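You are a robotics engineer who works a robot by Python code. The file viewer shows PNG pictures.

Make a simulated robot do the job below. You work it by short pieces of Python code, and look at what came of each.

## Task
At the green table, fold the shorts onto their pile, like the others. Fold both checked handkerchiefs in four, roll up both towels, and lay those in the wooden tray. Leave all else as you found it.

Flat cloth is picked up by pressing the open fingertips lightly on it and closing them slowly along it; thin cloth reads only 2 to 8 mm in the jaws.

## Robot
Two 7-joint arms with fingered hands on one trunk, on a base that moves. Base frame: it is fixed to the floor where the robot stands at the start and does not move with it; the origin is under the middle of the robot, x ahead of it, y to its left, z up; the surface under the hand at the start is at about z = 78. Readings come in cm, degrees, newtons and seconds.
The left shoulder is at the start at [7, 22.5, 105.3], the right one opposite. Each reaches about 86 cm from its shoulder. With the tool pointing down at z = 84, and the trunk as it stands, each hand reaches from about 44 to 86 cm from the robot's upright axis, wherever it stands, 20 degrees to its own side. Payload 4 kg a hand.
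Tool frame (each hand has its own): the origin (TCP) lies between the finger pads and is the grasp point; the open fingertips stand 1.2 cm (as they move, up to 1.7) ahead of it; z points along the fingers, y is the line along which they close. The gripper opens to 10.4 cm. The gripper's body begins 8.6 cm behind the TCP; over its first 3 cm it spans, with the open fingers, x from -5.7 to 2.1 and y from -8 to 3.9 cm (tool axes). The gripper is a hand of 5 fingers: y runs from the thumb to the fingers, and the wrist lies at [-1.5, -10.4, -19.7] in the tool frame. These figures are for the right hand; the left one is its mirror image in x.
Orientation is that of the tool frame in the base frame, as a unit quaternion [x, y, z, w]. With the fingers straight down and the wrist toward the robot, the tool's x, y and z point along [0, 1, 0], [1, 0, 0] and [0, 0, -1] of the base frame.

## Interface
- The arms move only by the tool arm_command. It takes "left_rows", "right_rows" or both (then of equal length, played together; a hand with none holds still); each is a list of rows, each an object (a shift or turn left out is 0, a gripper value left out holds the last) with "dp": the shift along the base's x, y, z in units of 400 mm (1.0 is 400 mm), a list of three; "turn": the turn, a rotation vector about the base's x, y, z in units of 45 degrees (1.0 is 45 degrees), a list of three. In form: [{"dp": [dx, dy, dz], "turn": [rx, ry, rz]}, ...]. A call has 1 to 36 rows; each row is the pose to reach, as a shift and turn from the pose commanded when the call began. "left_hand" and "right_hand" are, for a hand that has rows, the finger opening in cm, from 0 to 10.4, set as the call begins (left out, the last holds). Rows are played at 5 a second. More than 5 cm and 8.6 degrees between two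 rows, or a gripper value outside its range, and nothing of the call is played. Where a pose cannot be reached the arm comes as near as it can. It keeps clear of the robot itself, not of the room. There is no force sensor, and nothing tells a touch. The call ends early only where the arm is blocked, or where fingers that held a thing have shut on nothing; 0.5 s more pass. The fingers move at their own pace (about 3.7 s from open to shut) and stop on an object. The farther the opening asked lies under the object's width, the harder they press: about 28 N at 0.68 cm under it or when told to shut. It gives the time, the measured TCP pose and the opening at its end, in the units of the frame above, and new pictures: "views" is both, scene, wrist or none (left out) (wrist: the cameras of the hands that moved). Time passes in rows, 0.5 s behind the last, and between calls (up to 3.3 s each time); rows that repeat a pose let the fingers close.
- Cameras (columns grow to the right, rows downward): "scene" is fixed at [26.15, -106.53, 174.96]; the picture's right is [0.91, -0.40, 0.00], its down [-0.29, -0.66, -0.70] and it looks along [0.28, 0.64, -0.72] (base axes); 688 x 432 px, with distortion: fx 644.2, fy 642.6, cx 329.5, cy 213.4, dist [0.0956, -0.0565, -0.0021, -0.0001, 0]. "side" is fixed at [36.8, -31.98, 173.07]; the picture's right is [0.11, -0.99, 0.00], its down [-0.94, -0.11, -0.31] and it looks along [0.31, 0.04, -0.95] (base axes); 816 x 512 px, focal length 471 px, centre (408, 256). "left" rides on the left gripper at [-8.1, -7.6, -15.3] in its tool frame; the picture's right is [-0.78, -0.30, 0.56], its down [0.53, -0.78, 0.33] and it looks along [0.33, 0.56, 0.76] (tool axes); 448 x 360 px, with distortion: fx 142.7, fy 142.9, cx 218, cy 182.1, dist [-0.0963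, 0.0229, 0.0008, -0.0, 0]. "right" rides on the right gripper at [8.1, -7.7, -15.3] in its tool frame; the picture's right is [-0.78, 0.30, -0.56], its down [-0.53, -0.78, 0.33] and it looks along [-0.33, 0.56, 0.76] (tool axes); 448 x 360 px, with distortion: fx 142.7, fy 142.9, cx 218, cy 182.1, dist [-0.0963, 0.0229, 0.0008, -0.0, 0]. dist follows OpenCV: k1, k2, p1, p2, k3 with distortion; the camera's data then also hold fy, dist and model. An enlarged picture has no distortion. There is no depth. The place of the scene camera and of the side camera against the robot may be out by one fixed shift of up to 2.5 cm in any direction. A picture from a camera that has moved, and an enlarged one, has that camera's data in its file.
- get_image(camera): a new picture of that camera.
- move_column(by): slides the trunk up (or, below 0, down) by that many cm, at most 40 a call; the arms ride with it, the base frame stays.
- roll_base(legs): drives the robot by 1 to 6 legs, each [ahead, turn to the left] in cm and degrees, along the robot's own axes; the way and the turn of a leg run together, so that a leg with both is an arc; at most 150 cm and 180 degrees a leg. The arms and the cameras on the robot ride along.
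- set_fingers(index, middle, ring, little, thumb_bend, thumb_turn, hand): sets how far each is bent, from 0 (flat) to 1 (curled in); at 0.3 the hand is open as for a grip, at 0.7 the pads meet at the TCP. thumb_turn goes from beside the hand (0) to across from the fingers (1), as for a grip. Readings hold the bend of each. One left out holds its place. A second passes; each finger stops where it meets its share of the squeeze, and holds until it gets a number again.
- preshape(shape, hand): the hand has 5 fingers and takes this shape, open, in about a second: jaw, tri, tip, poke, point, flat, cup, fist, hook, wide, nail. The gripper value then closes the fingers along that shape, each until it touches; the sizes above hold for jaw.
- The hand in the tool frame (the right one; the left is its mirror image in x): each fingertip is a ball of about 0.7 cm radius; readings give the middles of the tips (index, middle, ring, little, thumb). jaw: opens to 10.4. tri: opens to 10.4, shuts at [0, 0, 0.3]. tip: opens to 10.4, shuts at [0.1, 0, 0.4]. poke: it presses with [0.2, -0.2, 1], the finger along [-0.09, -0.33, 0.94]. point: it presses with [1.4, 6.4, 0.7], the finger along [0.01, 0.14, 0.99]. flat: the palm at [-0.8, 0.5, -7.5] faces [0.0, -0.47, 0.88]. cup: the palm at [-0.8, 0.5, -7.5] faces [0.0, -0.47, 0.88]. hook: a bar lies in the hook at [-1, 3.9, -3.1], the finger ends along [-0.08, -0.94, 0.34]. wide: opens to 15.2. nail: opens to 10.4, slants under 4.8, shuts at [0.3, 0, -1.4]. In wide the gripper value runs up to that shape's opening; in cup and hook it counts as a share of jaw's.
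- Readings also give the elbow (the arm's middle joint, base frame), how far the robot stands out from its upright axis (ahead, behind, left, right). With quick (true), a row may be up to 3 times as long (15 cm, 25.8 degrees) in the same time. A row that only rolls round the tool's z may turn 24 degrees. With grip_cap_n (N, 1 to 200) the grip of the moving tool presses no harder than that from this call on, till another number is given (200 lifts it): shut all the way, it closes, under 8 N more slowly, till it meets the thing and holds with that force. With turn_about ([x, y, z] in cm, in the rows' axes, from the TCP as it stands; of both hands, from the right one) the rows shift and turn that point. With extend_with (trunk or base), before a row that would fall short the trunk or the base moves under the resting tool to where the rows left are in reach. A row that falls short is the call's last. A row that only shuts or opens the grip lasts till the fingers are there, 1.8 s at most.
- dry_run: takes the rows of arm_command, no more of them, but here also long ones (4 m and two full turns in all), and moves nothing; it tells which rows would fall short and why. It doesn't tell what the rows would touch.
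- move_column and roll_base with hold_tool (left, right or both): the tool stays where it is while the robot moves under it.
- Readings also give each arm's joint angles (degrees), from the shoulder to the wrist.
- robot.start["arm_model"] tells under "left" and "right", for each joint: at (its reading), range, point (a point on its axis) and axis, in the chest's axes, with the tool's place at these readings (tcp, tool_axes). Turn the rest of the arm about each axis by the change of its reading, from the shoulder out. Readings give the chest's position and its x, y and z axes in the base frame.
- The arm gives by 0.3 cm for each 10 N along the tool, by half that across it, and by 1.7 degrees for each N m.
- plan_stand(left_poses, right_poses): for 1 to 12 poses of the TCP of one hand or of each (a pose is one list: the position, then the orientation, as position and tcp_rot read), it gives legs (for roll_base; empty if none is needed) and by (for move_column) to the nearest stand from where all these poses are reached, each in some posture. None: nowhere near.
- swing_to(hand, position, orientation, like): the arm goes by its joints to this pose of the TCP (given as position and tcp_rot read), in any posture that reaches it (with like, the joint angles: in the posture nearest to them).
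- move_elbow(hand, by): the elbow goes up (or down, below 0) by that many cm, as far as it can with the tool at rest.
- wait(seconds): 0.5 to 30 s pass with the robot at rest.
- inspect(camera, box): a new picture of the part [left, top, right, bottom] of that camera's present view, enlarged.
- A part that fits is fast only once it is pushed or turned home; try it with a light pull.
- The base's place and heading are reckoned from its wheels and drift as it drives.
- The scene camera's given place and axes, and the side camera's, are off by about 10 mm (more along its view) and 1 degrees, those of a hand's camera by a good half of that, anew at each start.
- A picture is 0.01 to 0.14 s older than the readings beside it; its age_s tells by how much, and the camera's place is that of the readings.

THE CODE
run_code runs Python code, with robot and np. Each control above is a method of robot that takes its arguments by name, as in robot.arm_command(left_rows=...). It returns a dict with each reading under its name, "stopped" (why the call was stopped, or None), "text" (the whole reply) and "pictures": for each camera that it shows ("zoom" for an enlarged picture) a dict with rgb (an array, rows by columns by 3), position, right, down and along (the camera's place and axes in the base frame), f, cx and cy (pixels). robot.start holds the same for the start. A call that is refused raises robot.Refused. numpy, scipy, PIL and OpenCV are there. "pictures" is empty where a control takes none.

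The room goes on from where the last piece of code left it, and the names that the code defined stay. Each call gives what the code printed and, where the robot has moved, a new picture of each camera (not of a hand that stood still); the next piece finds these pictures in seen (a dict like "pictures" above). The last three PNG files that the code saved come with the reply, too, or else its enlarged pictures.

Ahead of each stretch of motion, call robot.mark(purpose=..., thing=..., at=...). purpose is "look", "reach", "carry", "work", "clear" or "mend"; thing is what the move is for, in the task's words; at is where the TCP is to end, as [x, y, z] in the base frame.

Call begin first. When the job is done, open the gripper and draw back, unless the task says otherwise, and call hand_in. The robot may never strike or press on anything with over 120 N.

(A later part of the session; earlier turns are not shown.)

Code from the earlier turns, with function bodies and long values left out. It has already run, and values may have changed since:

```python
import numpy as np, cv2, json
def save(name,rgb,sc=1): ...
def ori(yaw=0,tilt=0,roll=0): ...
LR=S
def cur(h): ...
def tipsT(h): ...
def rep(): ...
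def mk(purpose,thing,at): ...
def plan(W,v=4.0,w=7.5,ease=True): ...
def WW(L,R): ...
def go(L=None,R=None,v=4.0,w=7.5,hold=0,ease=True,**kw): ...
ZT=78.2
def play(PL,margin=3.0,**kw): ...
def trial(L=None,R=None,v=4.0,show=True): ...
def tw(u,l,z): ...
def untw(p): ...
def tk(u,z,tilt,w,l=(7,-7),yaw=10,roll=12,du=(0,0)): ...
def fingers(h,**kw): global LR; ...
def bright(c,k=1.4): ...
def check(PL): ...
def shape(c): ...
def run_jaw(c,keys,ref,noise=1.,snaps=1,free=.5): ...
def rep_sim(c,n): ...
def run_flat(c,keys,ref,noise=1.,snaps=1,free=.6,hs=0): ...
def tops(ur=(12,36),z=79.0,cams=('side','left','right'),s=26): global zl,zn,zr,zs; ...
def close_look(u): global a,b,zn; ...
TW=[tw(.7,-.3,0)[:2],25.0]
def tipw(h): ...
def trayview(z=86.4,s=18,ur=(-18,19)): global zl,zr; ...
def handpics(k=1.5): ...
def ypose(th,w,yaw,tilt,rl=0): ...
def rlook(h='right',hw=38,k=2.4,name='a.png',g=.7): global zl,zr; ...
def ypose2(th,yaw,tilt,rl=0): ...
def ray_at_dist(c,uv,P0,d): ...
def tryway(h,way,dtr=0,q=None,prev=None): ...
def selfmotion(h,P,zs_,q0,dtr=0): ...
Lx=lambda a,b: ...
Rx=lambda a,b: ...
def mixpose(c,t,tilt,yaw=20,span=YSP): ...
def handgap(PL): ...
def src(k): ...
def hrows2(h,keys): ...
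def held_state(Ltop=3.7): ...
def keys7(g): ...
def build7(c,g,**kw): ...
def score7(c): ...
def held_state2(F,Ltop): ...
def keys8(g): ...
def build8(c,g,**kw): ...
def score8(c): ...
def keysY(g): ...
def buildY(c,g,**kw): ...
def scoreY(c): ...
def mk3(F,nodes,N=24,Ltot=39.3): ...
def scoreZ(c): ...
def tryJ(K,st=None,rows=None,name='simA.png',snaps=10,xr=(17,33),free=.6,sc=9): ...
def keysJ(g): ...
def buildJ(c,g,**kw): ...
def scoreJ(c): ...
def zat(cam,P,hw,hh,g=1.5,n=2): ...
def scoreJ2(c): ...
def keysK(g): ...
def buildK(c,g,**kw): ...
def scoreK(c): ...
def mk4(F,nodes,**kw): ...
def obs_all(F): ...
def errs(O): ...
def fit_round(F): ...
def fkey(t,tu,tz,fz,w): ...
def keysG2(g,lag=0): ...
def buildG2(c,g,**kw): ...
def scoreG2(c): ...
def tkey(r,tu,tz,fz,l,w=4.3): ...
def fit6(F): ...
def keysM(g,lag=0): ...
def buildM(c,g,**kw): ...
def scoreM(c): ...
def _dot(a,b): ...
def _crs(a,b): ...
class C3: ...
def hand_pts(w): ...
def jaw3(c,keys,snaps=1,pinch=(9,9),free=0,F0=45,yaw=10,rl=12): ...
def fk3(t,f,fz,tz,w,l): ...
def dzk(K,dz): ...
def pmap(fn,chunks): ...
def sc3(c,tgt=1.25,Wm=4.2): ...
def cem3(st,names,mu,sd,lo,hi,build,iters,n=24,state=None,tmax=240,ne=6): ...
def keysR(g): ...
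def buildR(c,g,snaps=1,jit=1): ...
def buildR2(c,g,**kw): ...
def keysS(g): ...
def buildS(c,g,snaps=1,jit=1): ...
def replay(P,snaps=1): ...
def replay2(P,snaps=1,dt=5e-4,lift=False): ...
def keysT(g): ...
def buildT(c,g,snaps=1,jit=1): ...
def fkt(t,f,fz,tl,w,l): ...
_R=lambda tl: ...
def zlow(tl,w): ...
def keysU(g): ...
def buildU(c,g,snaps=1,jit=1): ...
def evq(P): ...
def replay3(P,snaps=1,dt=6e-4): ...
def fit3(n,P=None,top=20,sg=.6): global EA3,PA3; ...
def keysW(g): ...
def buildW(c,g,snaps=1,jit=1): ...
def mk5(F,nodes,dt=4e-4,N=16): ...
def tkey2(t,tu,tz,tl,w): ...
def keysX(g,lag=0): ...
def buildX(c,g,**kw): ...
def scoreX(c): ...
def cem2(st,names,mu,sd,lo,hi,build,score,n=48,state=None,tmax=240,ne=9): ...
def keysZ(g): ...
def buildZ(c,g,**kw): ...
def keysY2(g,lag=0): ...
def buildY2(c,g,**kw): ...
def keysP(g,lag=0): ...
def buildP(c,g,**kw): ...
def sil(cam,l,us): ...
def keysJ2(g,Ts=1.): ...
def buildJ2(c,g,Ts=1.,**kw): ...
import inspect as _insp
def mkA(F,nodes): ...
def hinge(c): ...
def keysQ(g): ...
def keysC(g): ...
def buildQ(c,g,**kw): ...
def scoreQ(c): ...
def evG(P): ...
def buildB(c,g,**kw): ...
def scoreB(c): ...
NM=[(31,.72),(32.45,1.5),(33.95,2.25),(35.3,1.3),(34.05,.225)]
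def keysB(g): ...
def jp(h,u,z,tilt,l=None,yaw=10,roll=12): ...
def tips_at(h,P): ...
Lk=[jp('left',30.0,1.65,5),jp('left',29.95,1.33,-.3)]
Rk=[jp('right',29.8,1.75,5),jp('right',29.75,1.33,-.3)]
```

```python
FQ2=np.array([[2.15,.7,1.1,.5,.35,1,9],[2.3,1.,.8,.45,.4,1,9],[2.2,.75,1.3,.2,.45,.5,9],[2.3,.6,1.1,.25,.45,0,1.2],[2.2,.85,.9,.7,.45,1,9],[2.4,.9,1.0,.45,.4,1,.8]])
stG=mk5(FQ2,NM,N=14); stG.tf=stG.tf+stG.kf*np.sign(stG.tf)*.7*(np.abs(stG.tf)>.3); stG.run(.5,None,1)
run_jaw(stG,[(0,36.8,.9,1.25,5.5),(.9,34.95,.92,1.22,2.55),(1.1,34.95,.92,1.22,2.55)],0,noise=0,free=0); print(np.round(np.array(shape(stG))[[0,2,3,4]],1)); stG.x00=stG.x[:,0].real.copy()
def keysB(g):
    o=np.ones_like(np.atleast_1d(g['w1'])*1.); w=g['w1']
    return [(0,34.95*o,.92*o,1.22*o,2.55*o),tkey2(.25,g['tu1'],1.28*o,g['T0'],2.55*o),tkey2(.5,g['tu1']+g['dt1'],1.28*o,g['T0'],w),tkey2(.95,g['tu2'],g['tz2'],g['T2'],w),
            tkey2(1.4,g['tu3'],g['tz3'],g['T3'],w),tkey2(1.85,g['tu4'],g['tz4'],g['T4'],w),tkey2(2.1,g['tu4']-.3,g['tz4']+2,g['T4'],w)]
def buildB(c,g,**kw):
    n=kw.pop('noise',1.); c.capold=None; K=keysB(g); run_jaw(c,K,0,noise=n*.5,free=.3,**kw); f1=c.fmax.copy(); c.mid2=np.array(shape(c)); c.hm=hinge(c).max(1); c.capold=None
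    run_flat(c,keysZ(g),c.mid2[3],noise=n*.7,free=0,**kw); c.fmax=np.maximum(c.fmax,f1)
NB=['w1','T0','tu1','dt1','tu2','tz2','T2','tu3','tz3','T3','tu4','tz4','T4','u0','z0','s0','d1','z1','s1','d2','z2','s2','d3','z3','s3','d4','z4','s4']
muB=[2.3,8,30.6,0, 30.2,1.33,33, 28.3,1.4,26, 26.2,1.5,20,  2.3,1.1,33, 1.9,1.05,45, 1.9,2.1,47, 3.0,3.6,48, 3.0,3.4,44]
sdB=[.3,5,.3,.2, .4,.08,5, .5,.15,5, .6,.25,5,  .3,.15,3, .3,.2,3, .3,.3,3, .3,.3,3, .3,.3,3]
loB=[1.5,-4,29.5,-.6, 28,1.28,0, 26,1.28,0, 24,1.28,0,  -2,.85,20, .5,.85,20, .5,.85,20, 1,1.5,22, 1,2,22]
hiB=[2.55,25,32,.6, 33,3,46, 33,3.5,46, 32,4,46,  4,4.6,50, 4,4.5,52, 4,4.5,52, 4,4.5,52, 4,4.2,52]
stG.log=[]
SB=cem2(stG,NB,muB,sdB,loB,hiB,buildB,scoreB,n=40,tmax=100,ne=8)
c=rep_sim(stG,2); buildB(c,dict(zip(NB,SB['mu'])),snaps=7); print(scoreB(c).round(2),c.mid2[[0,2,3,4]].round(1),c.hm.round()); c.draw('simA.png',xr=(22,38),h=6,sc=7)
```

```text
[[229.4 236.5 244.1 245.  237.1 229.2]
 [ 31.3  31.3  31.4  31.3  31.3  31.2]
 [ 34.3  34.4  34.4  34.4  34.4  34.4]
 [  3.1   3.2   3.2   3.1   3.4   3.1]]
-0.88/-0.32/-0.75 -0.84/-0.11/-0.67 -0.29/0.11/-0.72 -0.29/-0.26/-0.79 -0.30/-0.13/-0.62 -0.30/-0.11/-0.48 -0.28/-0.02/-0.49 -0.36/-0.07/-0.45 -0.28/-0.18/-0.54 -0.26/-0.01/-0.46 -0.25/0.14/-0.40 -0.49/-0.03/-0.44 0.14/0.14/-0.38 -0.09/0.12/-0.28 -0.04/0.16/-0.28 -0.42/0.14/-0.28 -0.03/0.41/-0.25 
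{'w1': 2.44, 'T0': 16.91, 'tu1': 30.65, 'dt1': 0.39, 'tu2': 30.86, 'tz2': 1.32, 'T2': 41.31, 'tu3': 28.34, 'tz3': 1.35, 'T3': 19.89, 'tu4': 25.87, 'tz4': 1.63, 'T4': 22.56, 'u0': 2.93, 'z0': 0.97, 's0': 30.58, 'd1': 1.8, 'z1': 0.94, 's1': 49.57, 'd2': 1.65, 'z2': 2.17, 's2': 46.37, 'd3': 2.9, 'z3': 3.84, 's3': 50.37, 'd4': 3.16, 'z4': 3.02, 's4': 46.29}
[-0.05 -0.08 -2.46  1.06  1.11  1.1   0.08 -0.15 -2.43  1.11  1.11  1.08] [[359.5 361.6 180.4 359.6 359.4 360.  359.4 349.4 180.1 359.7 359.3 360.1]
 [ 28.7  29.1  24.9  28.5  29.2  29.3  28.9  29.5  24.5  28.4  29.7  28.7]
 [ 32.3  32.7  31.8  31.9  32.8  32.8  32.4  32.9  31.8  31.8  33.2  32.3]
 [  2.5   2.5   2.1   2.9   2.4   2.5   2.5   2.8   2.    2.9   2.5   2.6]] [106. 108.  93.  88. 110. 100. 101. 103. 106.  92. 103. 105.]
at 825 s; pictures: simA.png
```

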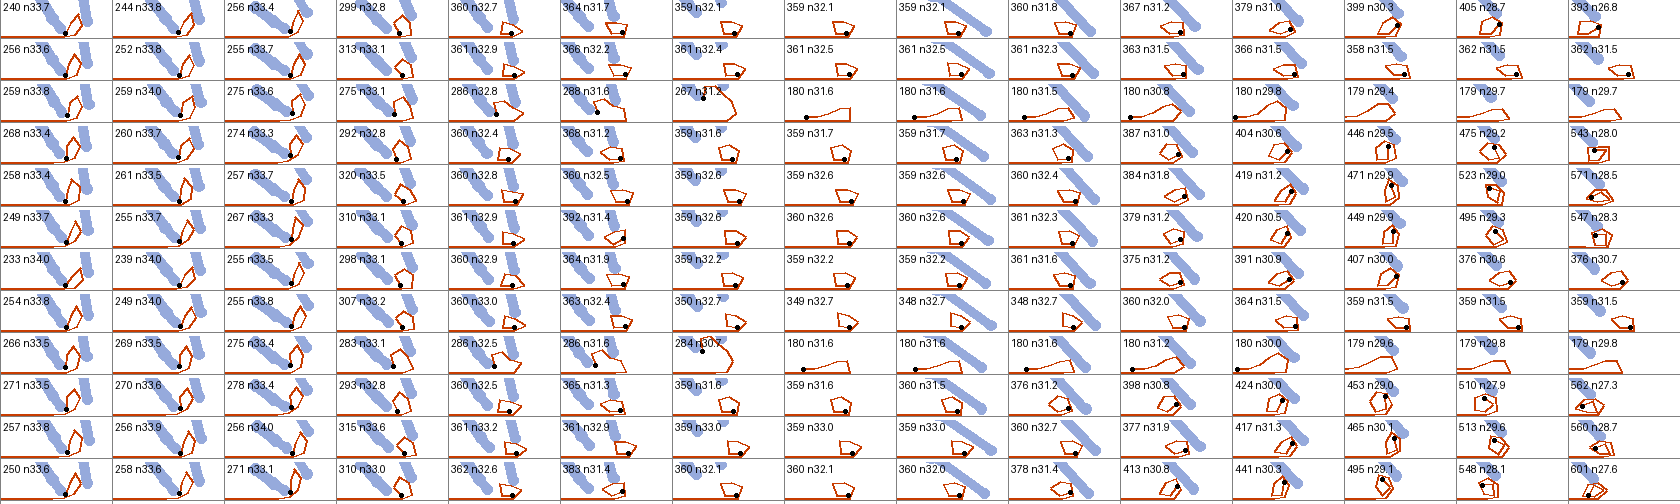

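```python
def both(u,z,t,l,du=.2,**kw): return jp('left',u+du,z,t,l=l,**kw),jp('right',u,z,t,l=-l,**kw)
KS=[both(30.7,1.3,20,6.6),both(30.85,1.32,32,7.0),both(30.8,1.35,43,7.3),both(29.5,1.36,33,7.3),both(28.3,1.38,23,7.3)]
for a,b in KS: print(tips_at('left',a)[[0,1,2,3],:].tolist(),'\n   ',tips_at('right',b)[[0,1,2,3]].tolist())
trial([k[0] for k in KS],[k[1] for k in KS],v=.6)
```

```text
[[34.56, 5.82, 2.62], [34.75, 7.45, 2.16], [34.67, 9.13, 2.2], [34.5, 11.0, 2.97]] 
    [[34.61, -5.84, 2.8], [34.59, -7.46, 2.24], [34.53, -9.26, 2.25], [34.53, -10.93, 3.12]]
[[34.4, 6.43, 3.37], [34.62, 8.06, 2.89], [34.46, 9.73, 2.85], [34.06, 11.61, 3.49]] 
    [[34.41, -6.47, 3.6], [34.43, -8.07, 2.98], [34.3, -9.87, 2.91], [34.06, -11.56, 3.69]]
[[33.93, 6.94, 4.0], [34.17, 8.55, 3.51], [33.97, 10.21, 3.38], [33.39, 12.1, 3.87]] 
    [[33.89, -6.98, 4.26], [33.97, -8.57, 3.6], [33.79, -10.36, 3.44], [33.35, -12.06, 4.11]]
[[33.02, 6.75, 3.47], [33.24, 8.38, 2.99], [33.07, 10.05, 2.94], [32.66, 11.93, 3.57]] 
    [[33.02, -6.79, 3.7], [33.05, -8.39, 3.08], [32.92, -10.18, 3.0], [32.65, -11.88, 3.77]]
[[32.1, 6.57, 2.89], [32.3, 8.2, 2.42], [32.19, 9.88, 2.44], [31.96, 11.75, 3.18]] 
    [[32.14, -6.59, 3.08], [32.12, -8.22, 2.51], [32.05, -10.01, 2.5], [31.99, -11.69, 3.35]]
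11 rows: every row is in reach
    left [  81.   22. -107.   67.   22.  -26.   93.] [ 45.  43. 105.] (np.float64(5.0), 'wrist/green', 6)
    right [  84.   27. -112.   74.   18.  -30.  103.] [ 76. -18. 107.] (np.float64(5.2), 'wrist/green', 6)
at 825 s; pictures: scene, side
```

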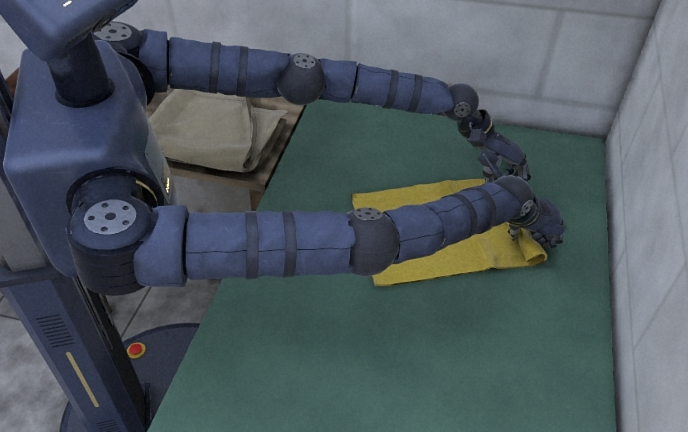

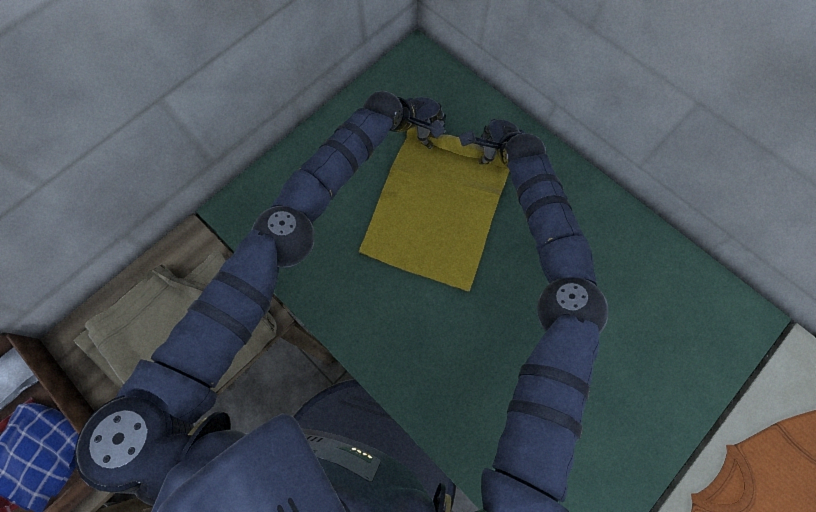

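```python
KS=[both(30.7,1.3,20,6.5,roll=11),both(30.85,1.32,32,6.8,roll=9.5),both(30.8,1.35,41,6.9,roll=8)]
mk('work','roll up the yellow towel',KS[-1][1][0])
go([k[0] for k in KS],[k[1] for k in KS],v=.5,w=4,margin=2)
rep(); print(tipw('left'),tipw('right')); close_look(32); tops(ur=(26,39),z=79.0,cams=('side','left','right'),s=24)
```

```text
left [92.75 36.04 80.65] ytr [14.9 41.1 -8.2] err [ 0.1   0.07 -0.09] w 2.52 q [ 65.  20. -88.  65. -22. -31. 109.] elb [43. 41. 97.]
right [98.64 23.19 80.8 ] ytr [35.4 41.2  8.2] err [ 0.09  0.01 -0.12] w 2.66 q [ 69.  26. -96.  71. -20. -39. 117.] elb [ 75. -19. 100.]
stand [ 26.84  -4.33  28.03 110.75] t 827.9 stopped: None
[[33.92  6.29  3.85]
 [34.17  7.94  3.47]
 [33.98  9.6   3.47]
 [33.36 11.52  3.9 ]
 [30.94  6.87  1.29]] [[ 33.86  -6.29   4.12]
 [ 33.94  -7.93   3.58]
 [ 33.78  -9.72   3.55]
 [ 33.36 -11.37   4.35]
 [ 30.7   -6.85   1.31]]
at 828 s; pictures: scene, right, left, side, a.png, pr.png, top.png
```

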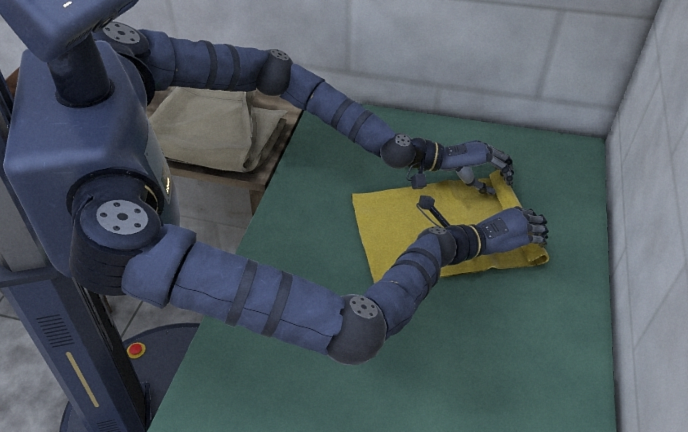

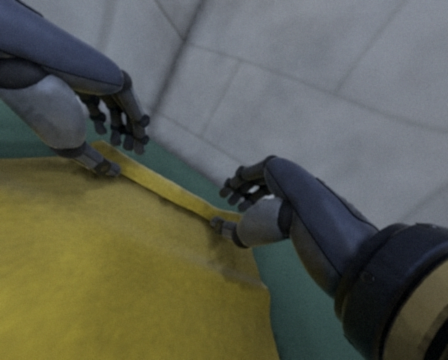

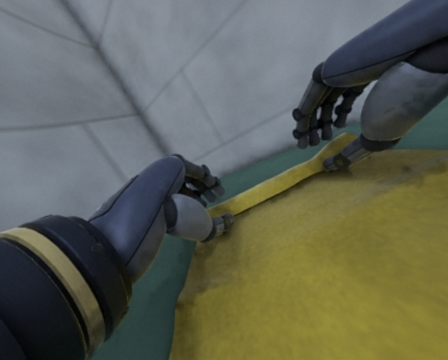

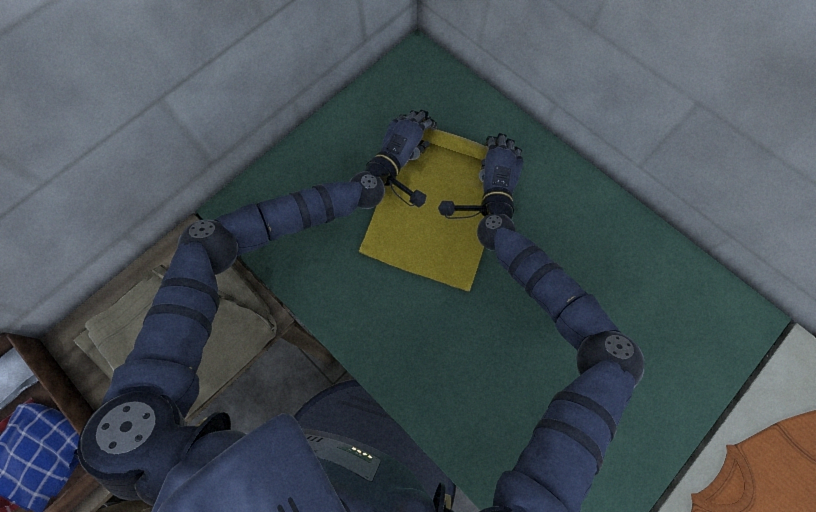

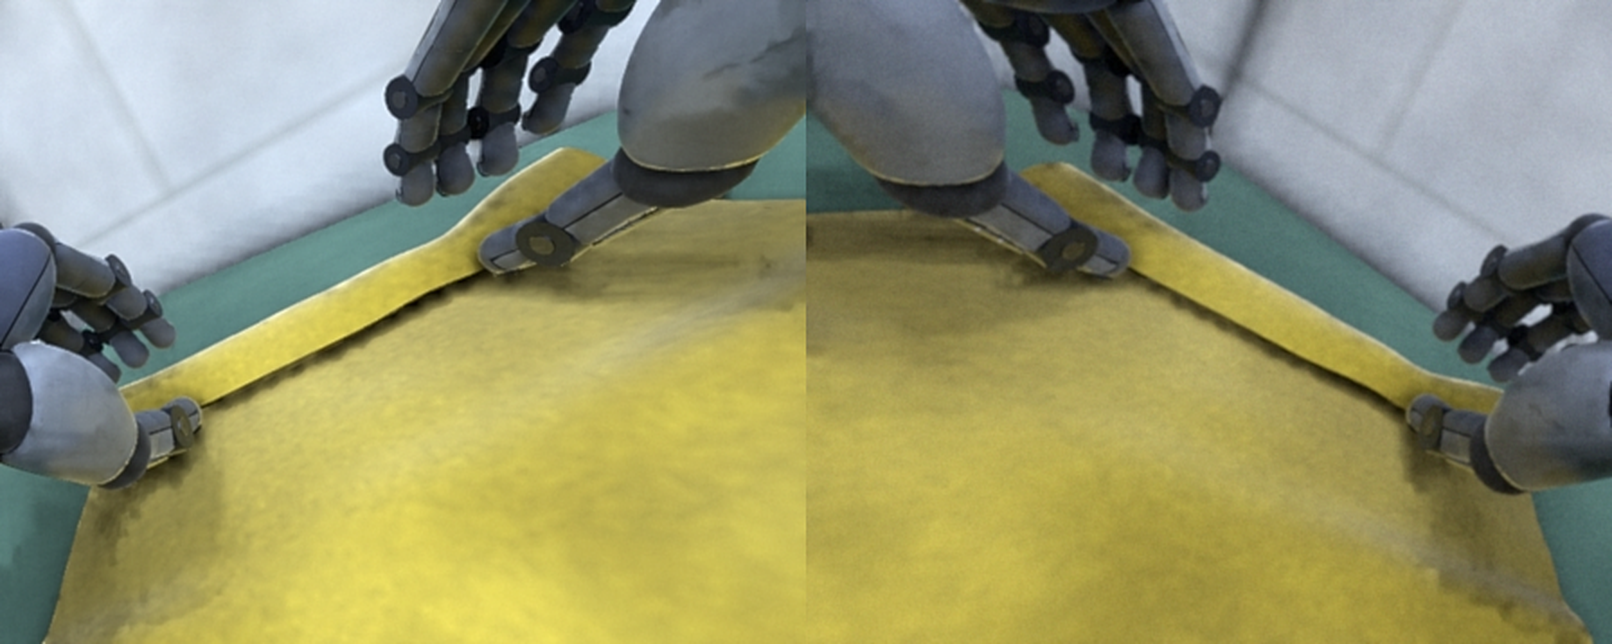

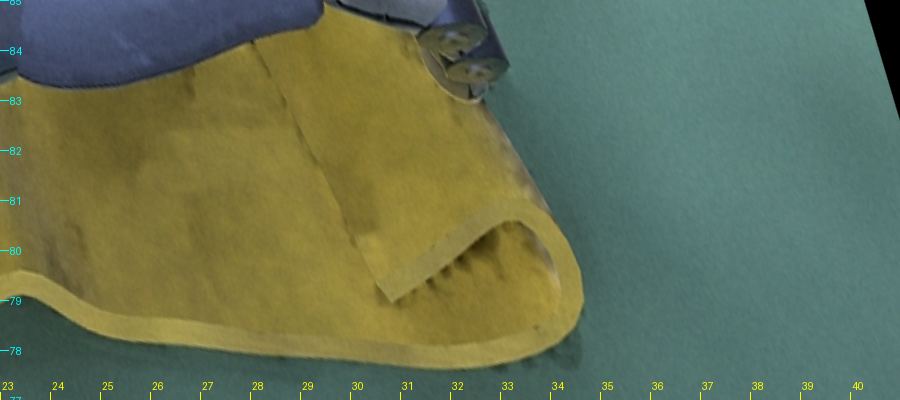

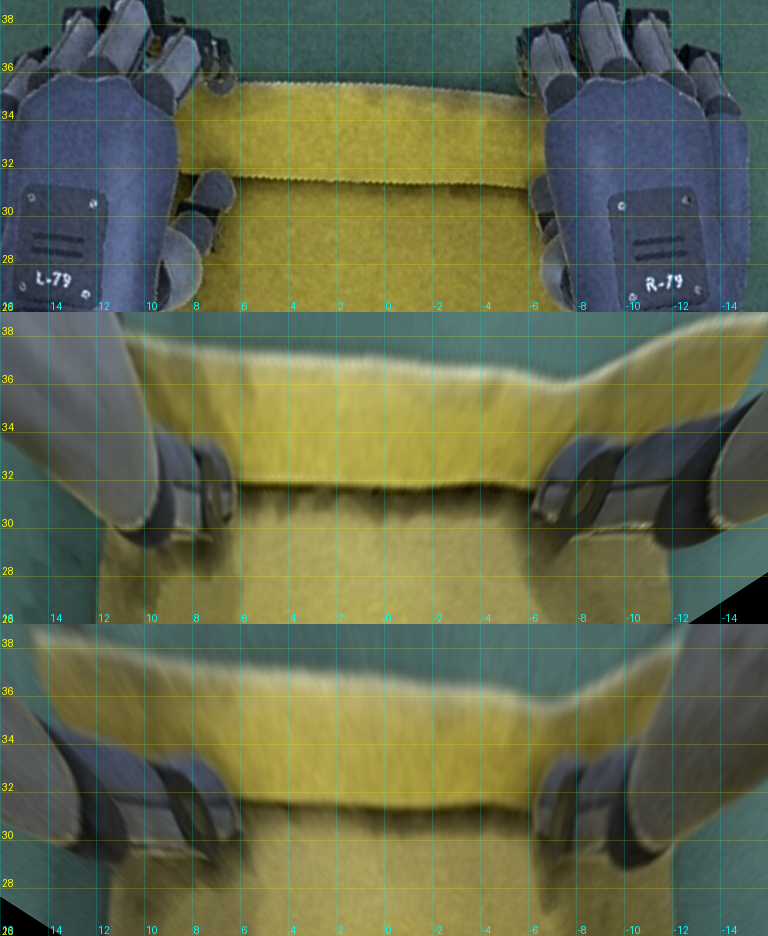

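```python
LQ=(7.0,-7.0); DU=(.3,0)
def tq(u,z,t,w,l=None,roll=8): return tk(u,z,t,w,l=l or LQ,du=DU,roll=roll,yaw=7)
K=[tq(30.2,1.9,31,3.6),tq(29.4,2.35,16,5.2),tq(29.1,2.3,3,5.5),tq(29.0,1.85,0,5.5),tq(28.2,1.85,0,5.5),tq(26.6,2.25,0,5.5),tq(25.0,2.2,0,5.5)]
PLn=plan(WW([k[0] for k in K],[k[1] for k in K]),[.7,.7,.7,.5,.5,.6,.6],5,True); print(len(PLn['left'])); check(PLn)
mk('mend','roll up the yellow towel',K[-1][1][0])
play(PLn,lh=5.5,rh=5.5,margin=2)
rep(); print(tipw('left'),tipw('right')); close_look(30); tops(ur=(23,38),z=79.0,cams=('side','left','right'),s=22)
```

```text
17
left step 0.7 cm 4.9 deg [  89.   11. -113.   51.   85.  -36.   43.] [ 49.  38. 109.] (np.float64(6.5), 'wrist/green', 0)
right step 0.6 cm 4.9 deg [  92.   17. -117.   60.   79.  -35.   55.] [ 76. -13. 111.] (np.float64(6.6), 'wrist/green', 0)
left [90.22 34.38 80.81] ytr [18.2  1.  -8.3] err [ 0.07  0.07 -0.06] w 5.54 q [  88.   11. -111.   51.   84.  -36.   42.] elb [ 49.  38. 109.]
right [95.63 22.15 80.78] ytr [32.3  0.8  8.2] err [ 0.09 -0.05 -0.09] w 5.47 q [  91.   18. -115.   60.   78.  -36.   54.] elb [ 76. -13. 110.]
stand [ 26.82  -4.35  28.03 110.71] t 831.6 stopped: None
[[32.3   5.62  2.42]
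 [32.45  7.24  2.08]
 [32.79  8.8   2.33]
 [33.07 10.64  3.31]
 [25.34  7.07  2.29]] [[ 31.86  -5.72   2.39]
 [ 32.14  -7.37   2.14]
 [ 32.4   -9.15   2.27]
 [ 32.82 -10.66   3.22]
 [ 25.02  -7.04   2.18]]
at 832 s; pictures: scene, right, left, side, a.png, pr.png, top.png
```

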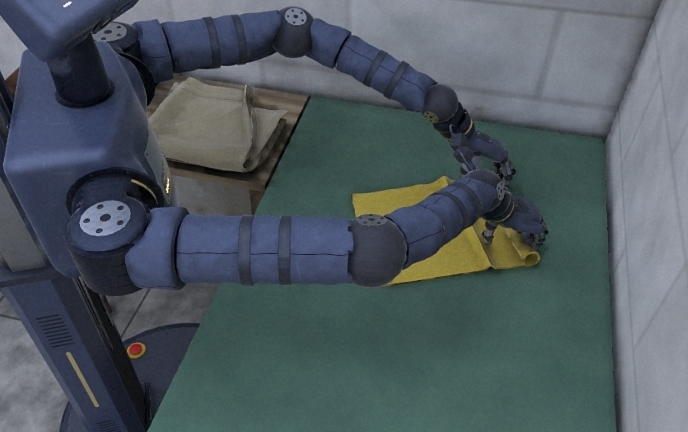

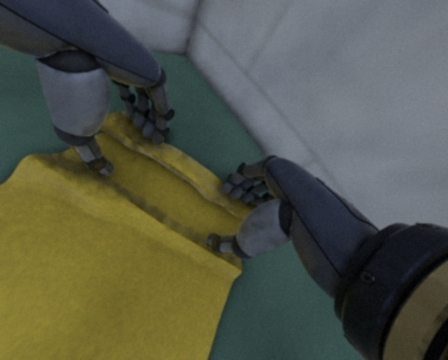

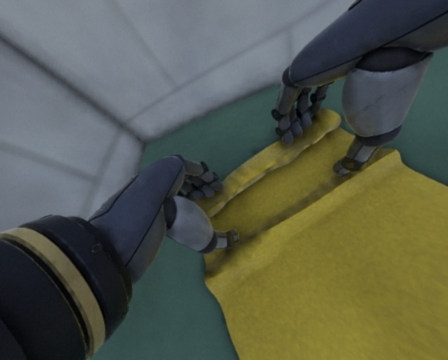

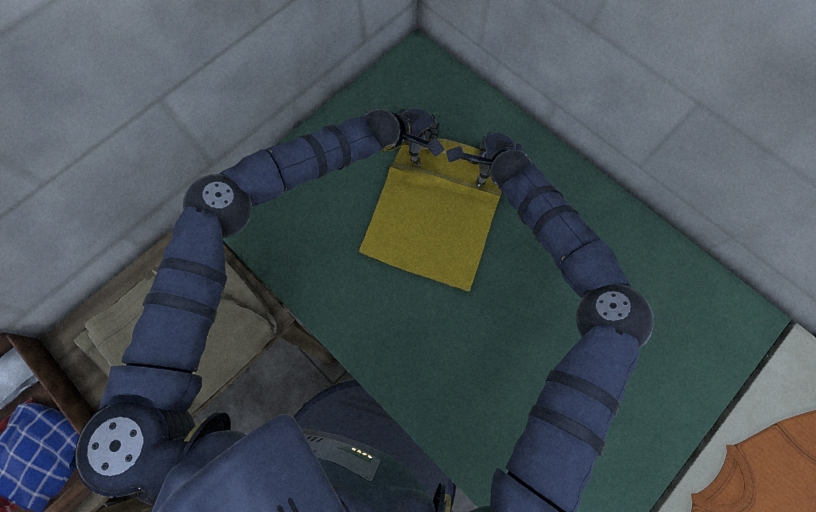

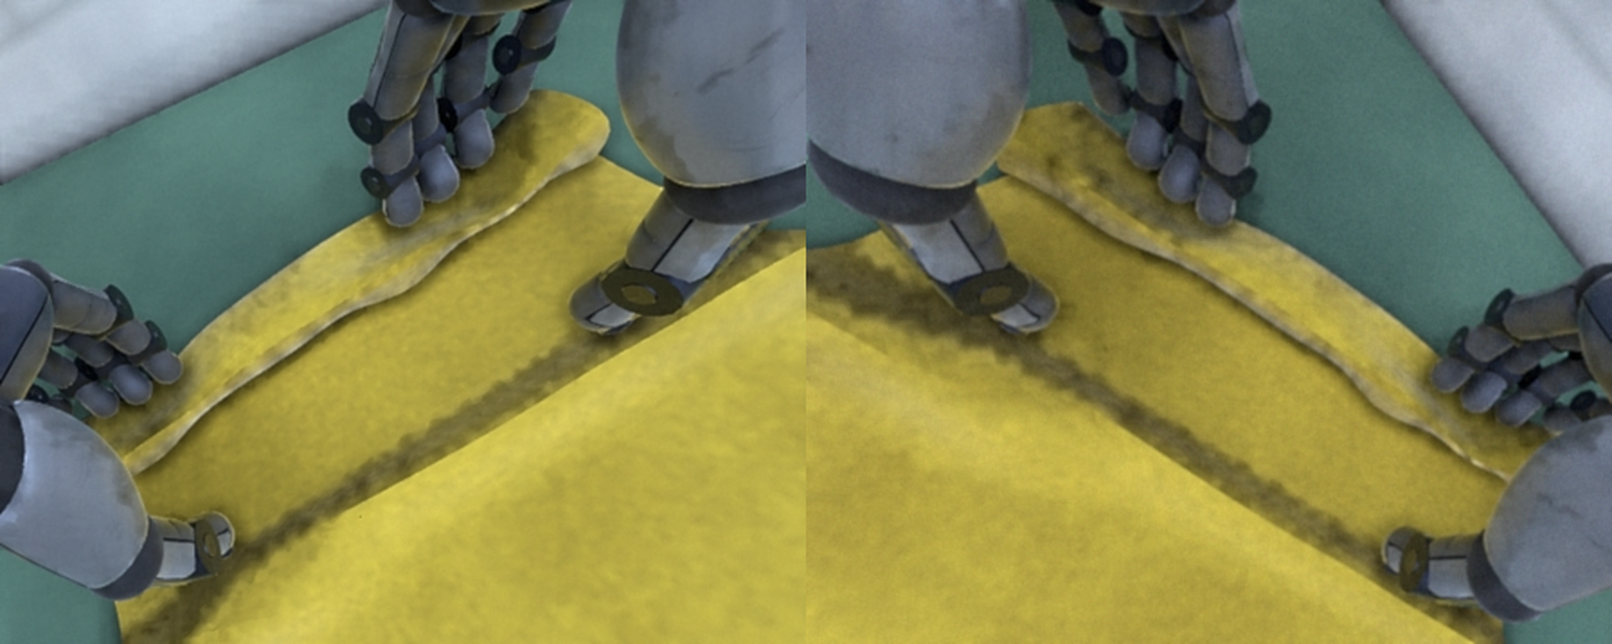

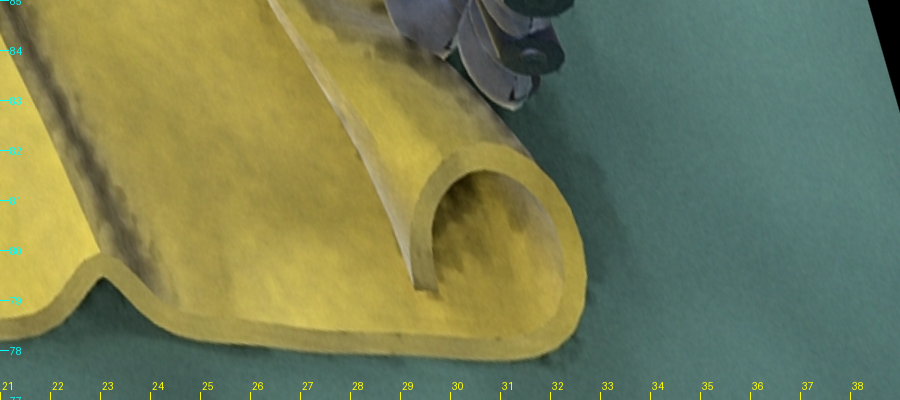

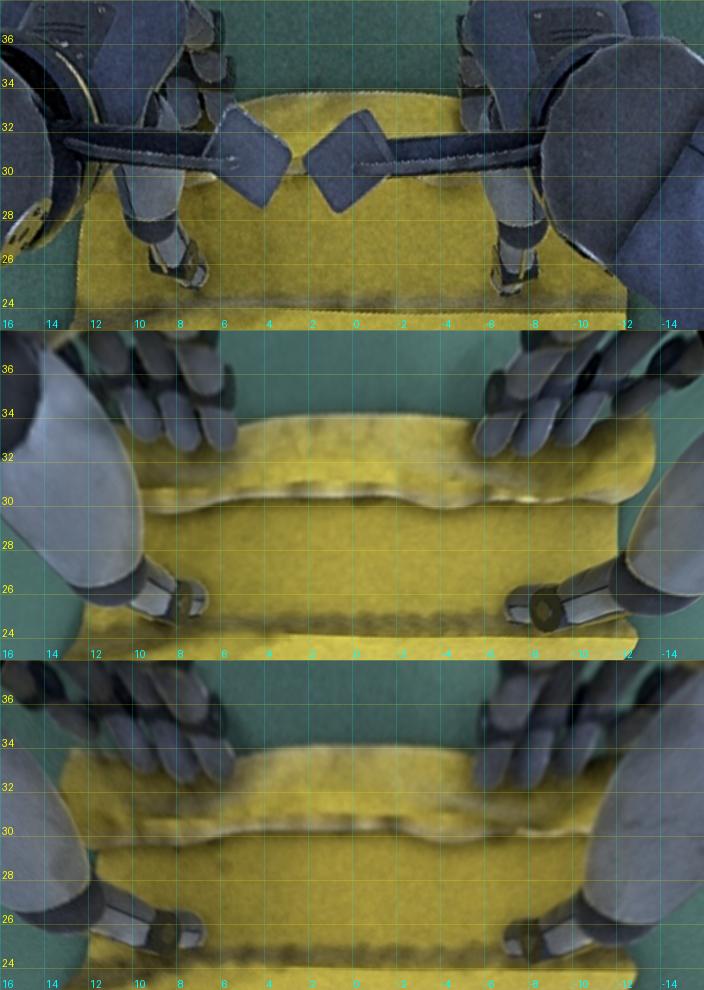

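```python
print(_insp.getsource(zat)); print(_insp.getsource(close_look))
a=zat('left',tw(30.5,-4,79.3),22,14,1.0); b=zat('right',tw(30.5,4,79.3),22,14,1.0)
print(type(a),getattr(a,'shape',None))
save('a.png',np.vstack([a,b]) if hasattr(a,'shape') else np.vstack([bright(a),bright(b)]),1.6)
```

```text
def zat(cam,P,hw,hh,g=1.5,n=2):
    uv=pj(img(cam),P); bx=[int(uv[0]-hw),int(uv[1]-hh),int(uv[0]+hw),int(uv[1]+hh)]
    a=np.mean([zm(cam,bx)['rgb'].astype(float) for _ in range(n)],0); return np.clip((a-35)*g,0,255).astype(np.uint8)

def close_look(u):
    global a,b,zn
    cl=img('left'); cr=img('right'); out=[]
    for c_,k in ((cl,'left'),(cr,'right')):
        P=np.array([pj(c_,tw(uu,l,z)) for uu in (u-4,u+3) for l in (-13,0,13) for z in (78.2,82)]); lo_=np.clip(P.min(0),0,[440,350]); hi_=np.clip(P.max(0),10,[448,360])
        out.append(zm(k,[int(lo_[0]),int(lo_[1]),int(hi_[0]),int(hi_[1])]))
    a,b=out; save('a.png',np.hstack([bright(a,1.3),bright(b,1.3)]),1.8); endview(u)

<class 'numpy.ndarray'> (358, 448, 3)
at 832 s; pictures: a.png
```

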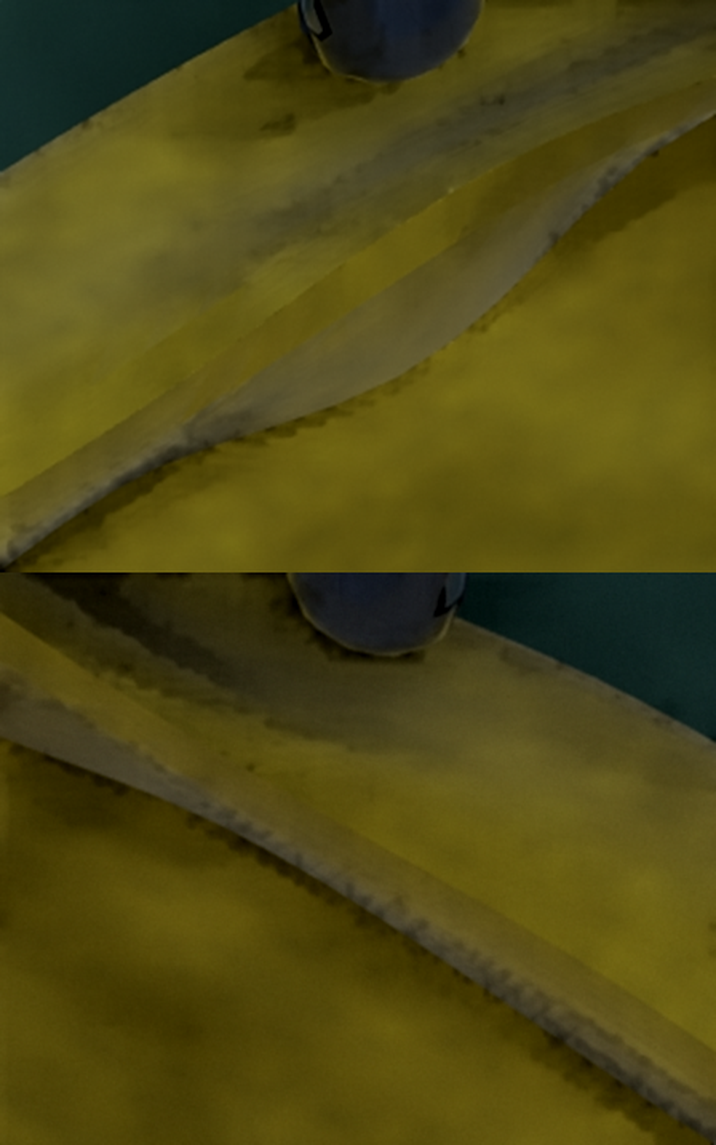

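```python
K=[tq(24.4,2.75,-1.5,5.5),tq(23.4,3.0,-1.5,5.5)]
mk('work','roll up the yellow towel',K[-1][1][0])
go([k[0] for k in K],[k[1] for k in K],v=.4,w=3,margin=2)
rep(); print(tipw('left'),tipw('right')); close_look(29); tops(ur=(21,36),z=79.6,cams=('side','left','right'),s=22)
```

```text
left [88.82 33.72 81.54] ytr [18.4 -0.5 -8.2] err [ 0.1   0.11 -0.03] w 5.54 q [  90.   14. -112.   56.   82.  -38.   46.] elb [ 48.  39. 110.]
right [94.18 21.5  81.44] ytr [32.2 -0.4  8. ] err [ 0.08 -0.03 -0.13] w 5.47 q [  93.   20. -115.   65.   76.  -38.   57.] elb [ 76. -14. 111.]
stand [ 26.84  -4.34  28.03 110.71] t 833.3 stopped: None
[[30.75  5.62  3.06]
 [30.89  7.24  2.72]
 [31.24  8.8   2.98]
 [31.54 10.64  3.96]
 [23.79  7.08  3.11]] [[ 30.26  -5.68   2.98]
 [ 30.54  -7.33   2.73]
 [ 30.8   -9.11   2.86]
 [ 31.24 -10.62   3.81]
 [ 23.42  -7.02   2.91]]
at 833 s; pictures: scene, right, left, side, a.png, pr.png, top.png
```

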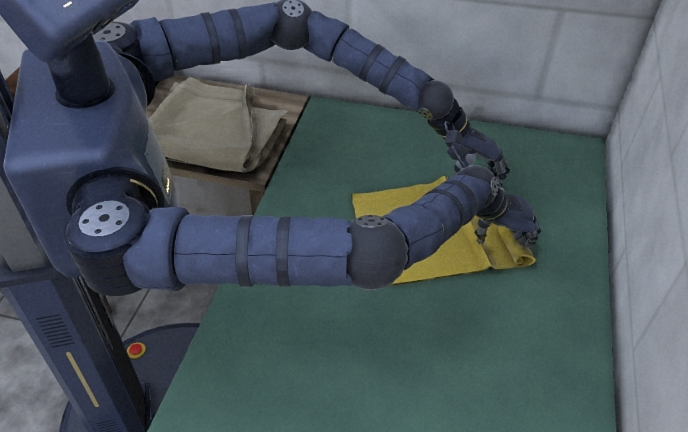

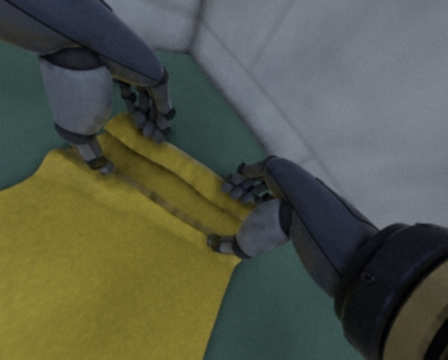

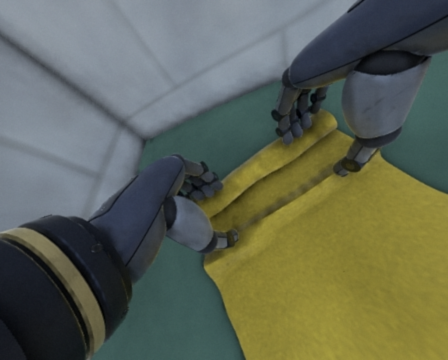

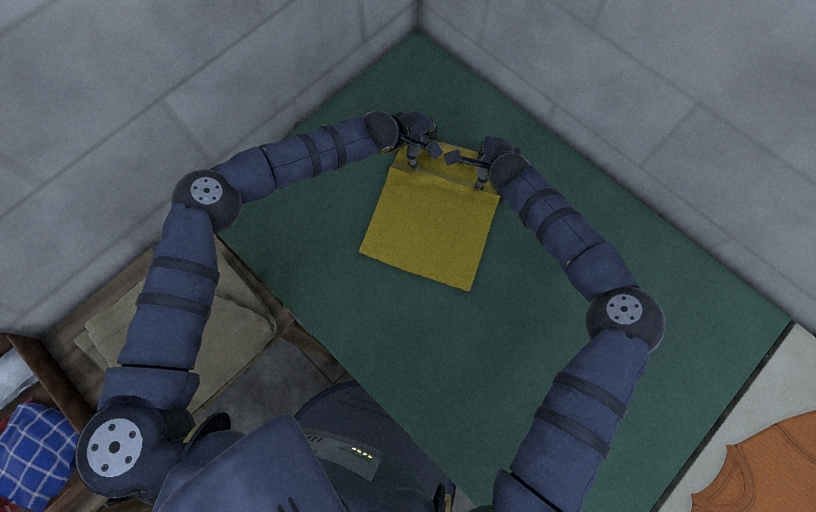

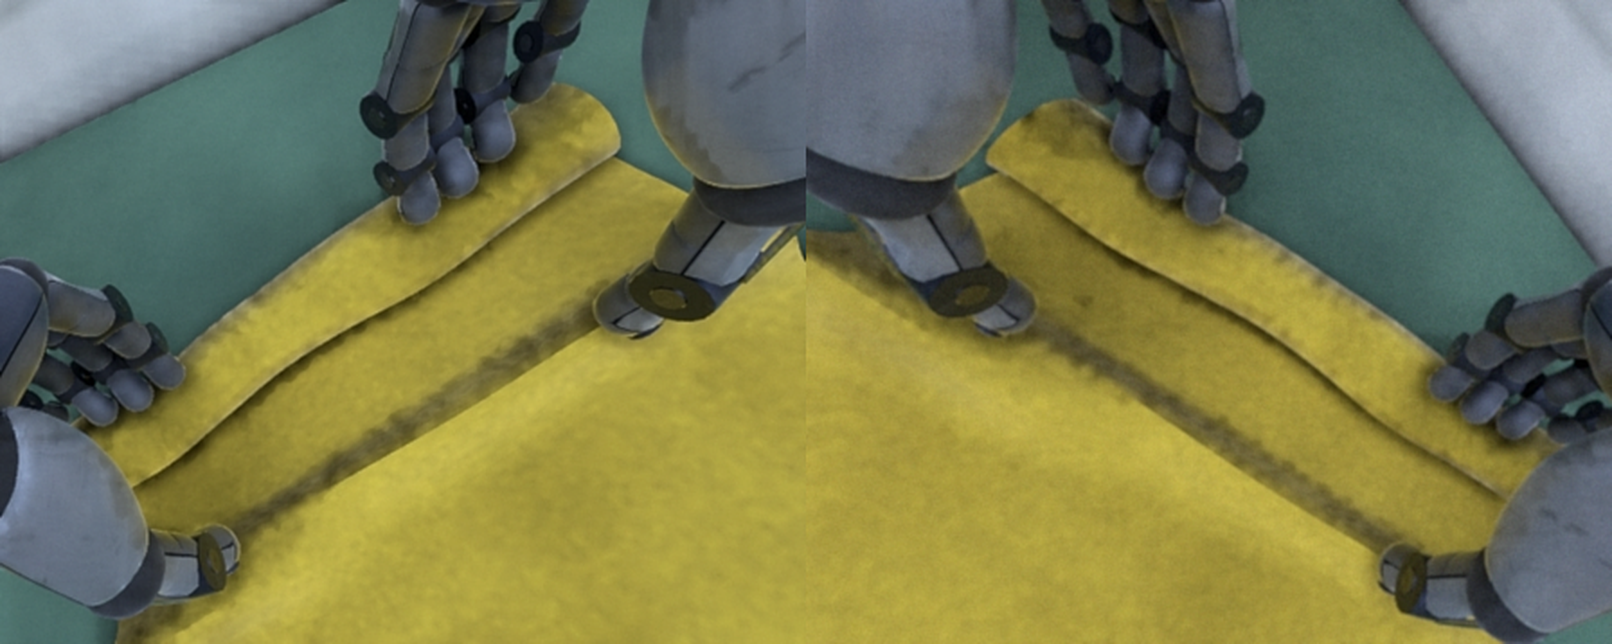

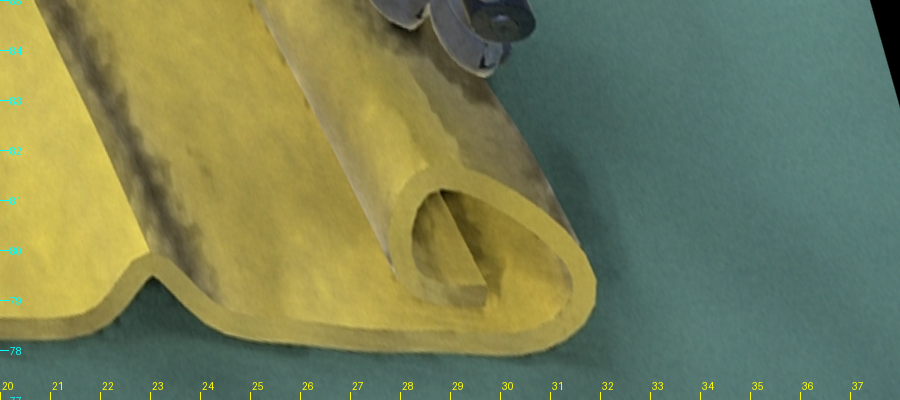

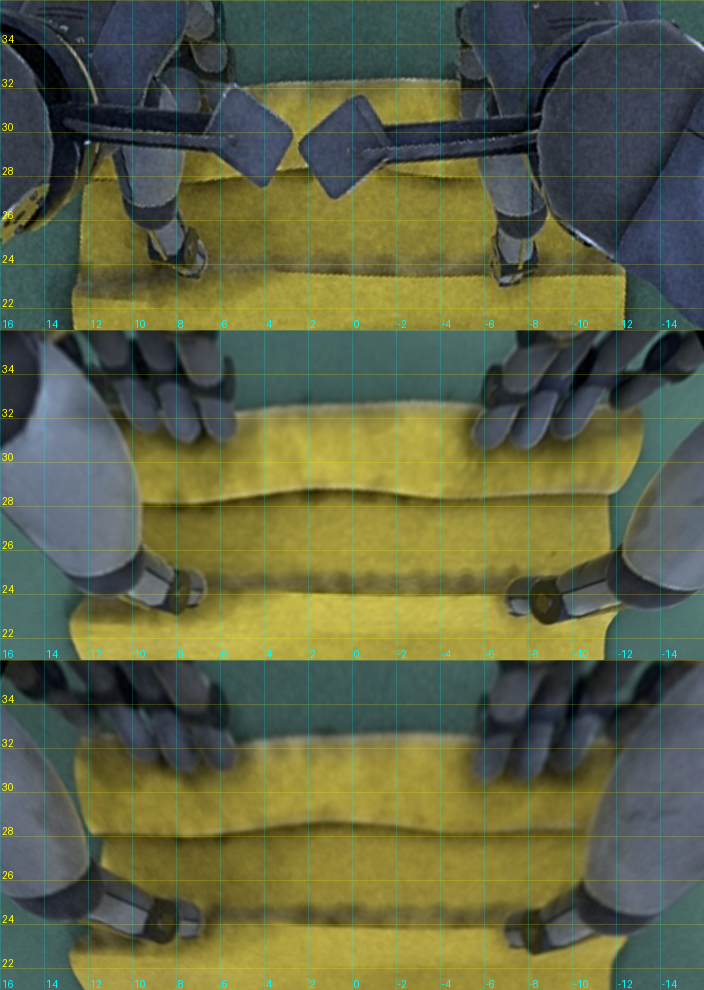

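```python
def tq2(uL,uR,z,t,wL,wR,l=(7.0,-7.0),roll=8):
    return tk(uL,z,t,wL,l=l,roll=roll,yaw=7)[0],tk(uR,z,t,wR,l=l,roll=roll,yaw=7)[1]
K=[tq2(23.4,23.3,2.6,2,5.9,5.7),tq2(23.3,23.2,1.9,7,6.1,5.8),tq2(23.25,23.15,1.27,12,6.1,5.8)]
mk('mend','smooth the yellow towel',K[-1][1][0])
go([k[0] for k in K],[k[1] for k in K],v=.3,w=3,lh=6.1,rh=5.8,margin=2)
rep(); print(tipw('left'),tipw('right')); close_look(28); tops(ur=(18,35),z=79.6,cams=('side','left','right'),s=20)
```

```text
left [88.48 33.67 80.61] ytr [18.1 12.8 -8.1] err [ 0.09  0.09 -0.11] w 6.08 q [  90.   19. -116.   70.   46.  -32.   82.] elb [ 46.  42. 110.]
right [93.95 21.34 80.55] ytr [32.5 12.8  8.2] err [ 0.03  0.03 -0.14] w 5.72 q [  90.   24. -116.   77.   40.  -36.   89.] elb [ 76. -17. 110.]
stand [ 26.85  -4.34  28.03 110.72] t 834.9 stopped: None
[[30.75  5.69  2.94]
 [30.83  7.51  2.7 ]
 [31.05  9.13  2.87]
 [31.25 10.78  3.79]
 [23.43  7.11  1.32]] [[ 30.13  -5.7    2.89]
 [ 30.54  -7.42   2.6 ]
 [ 30.71  -9.16   2.8 ]
 [ 30.82 -10.75   3.69]
 [ 23.16  -6.95   1.21]]
at 835 s; pictures: scene, right, left, side, a.png, pr.png, top.png
```

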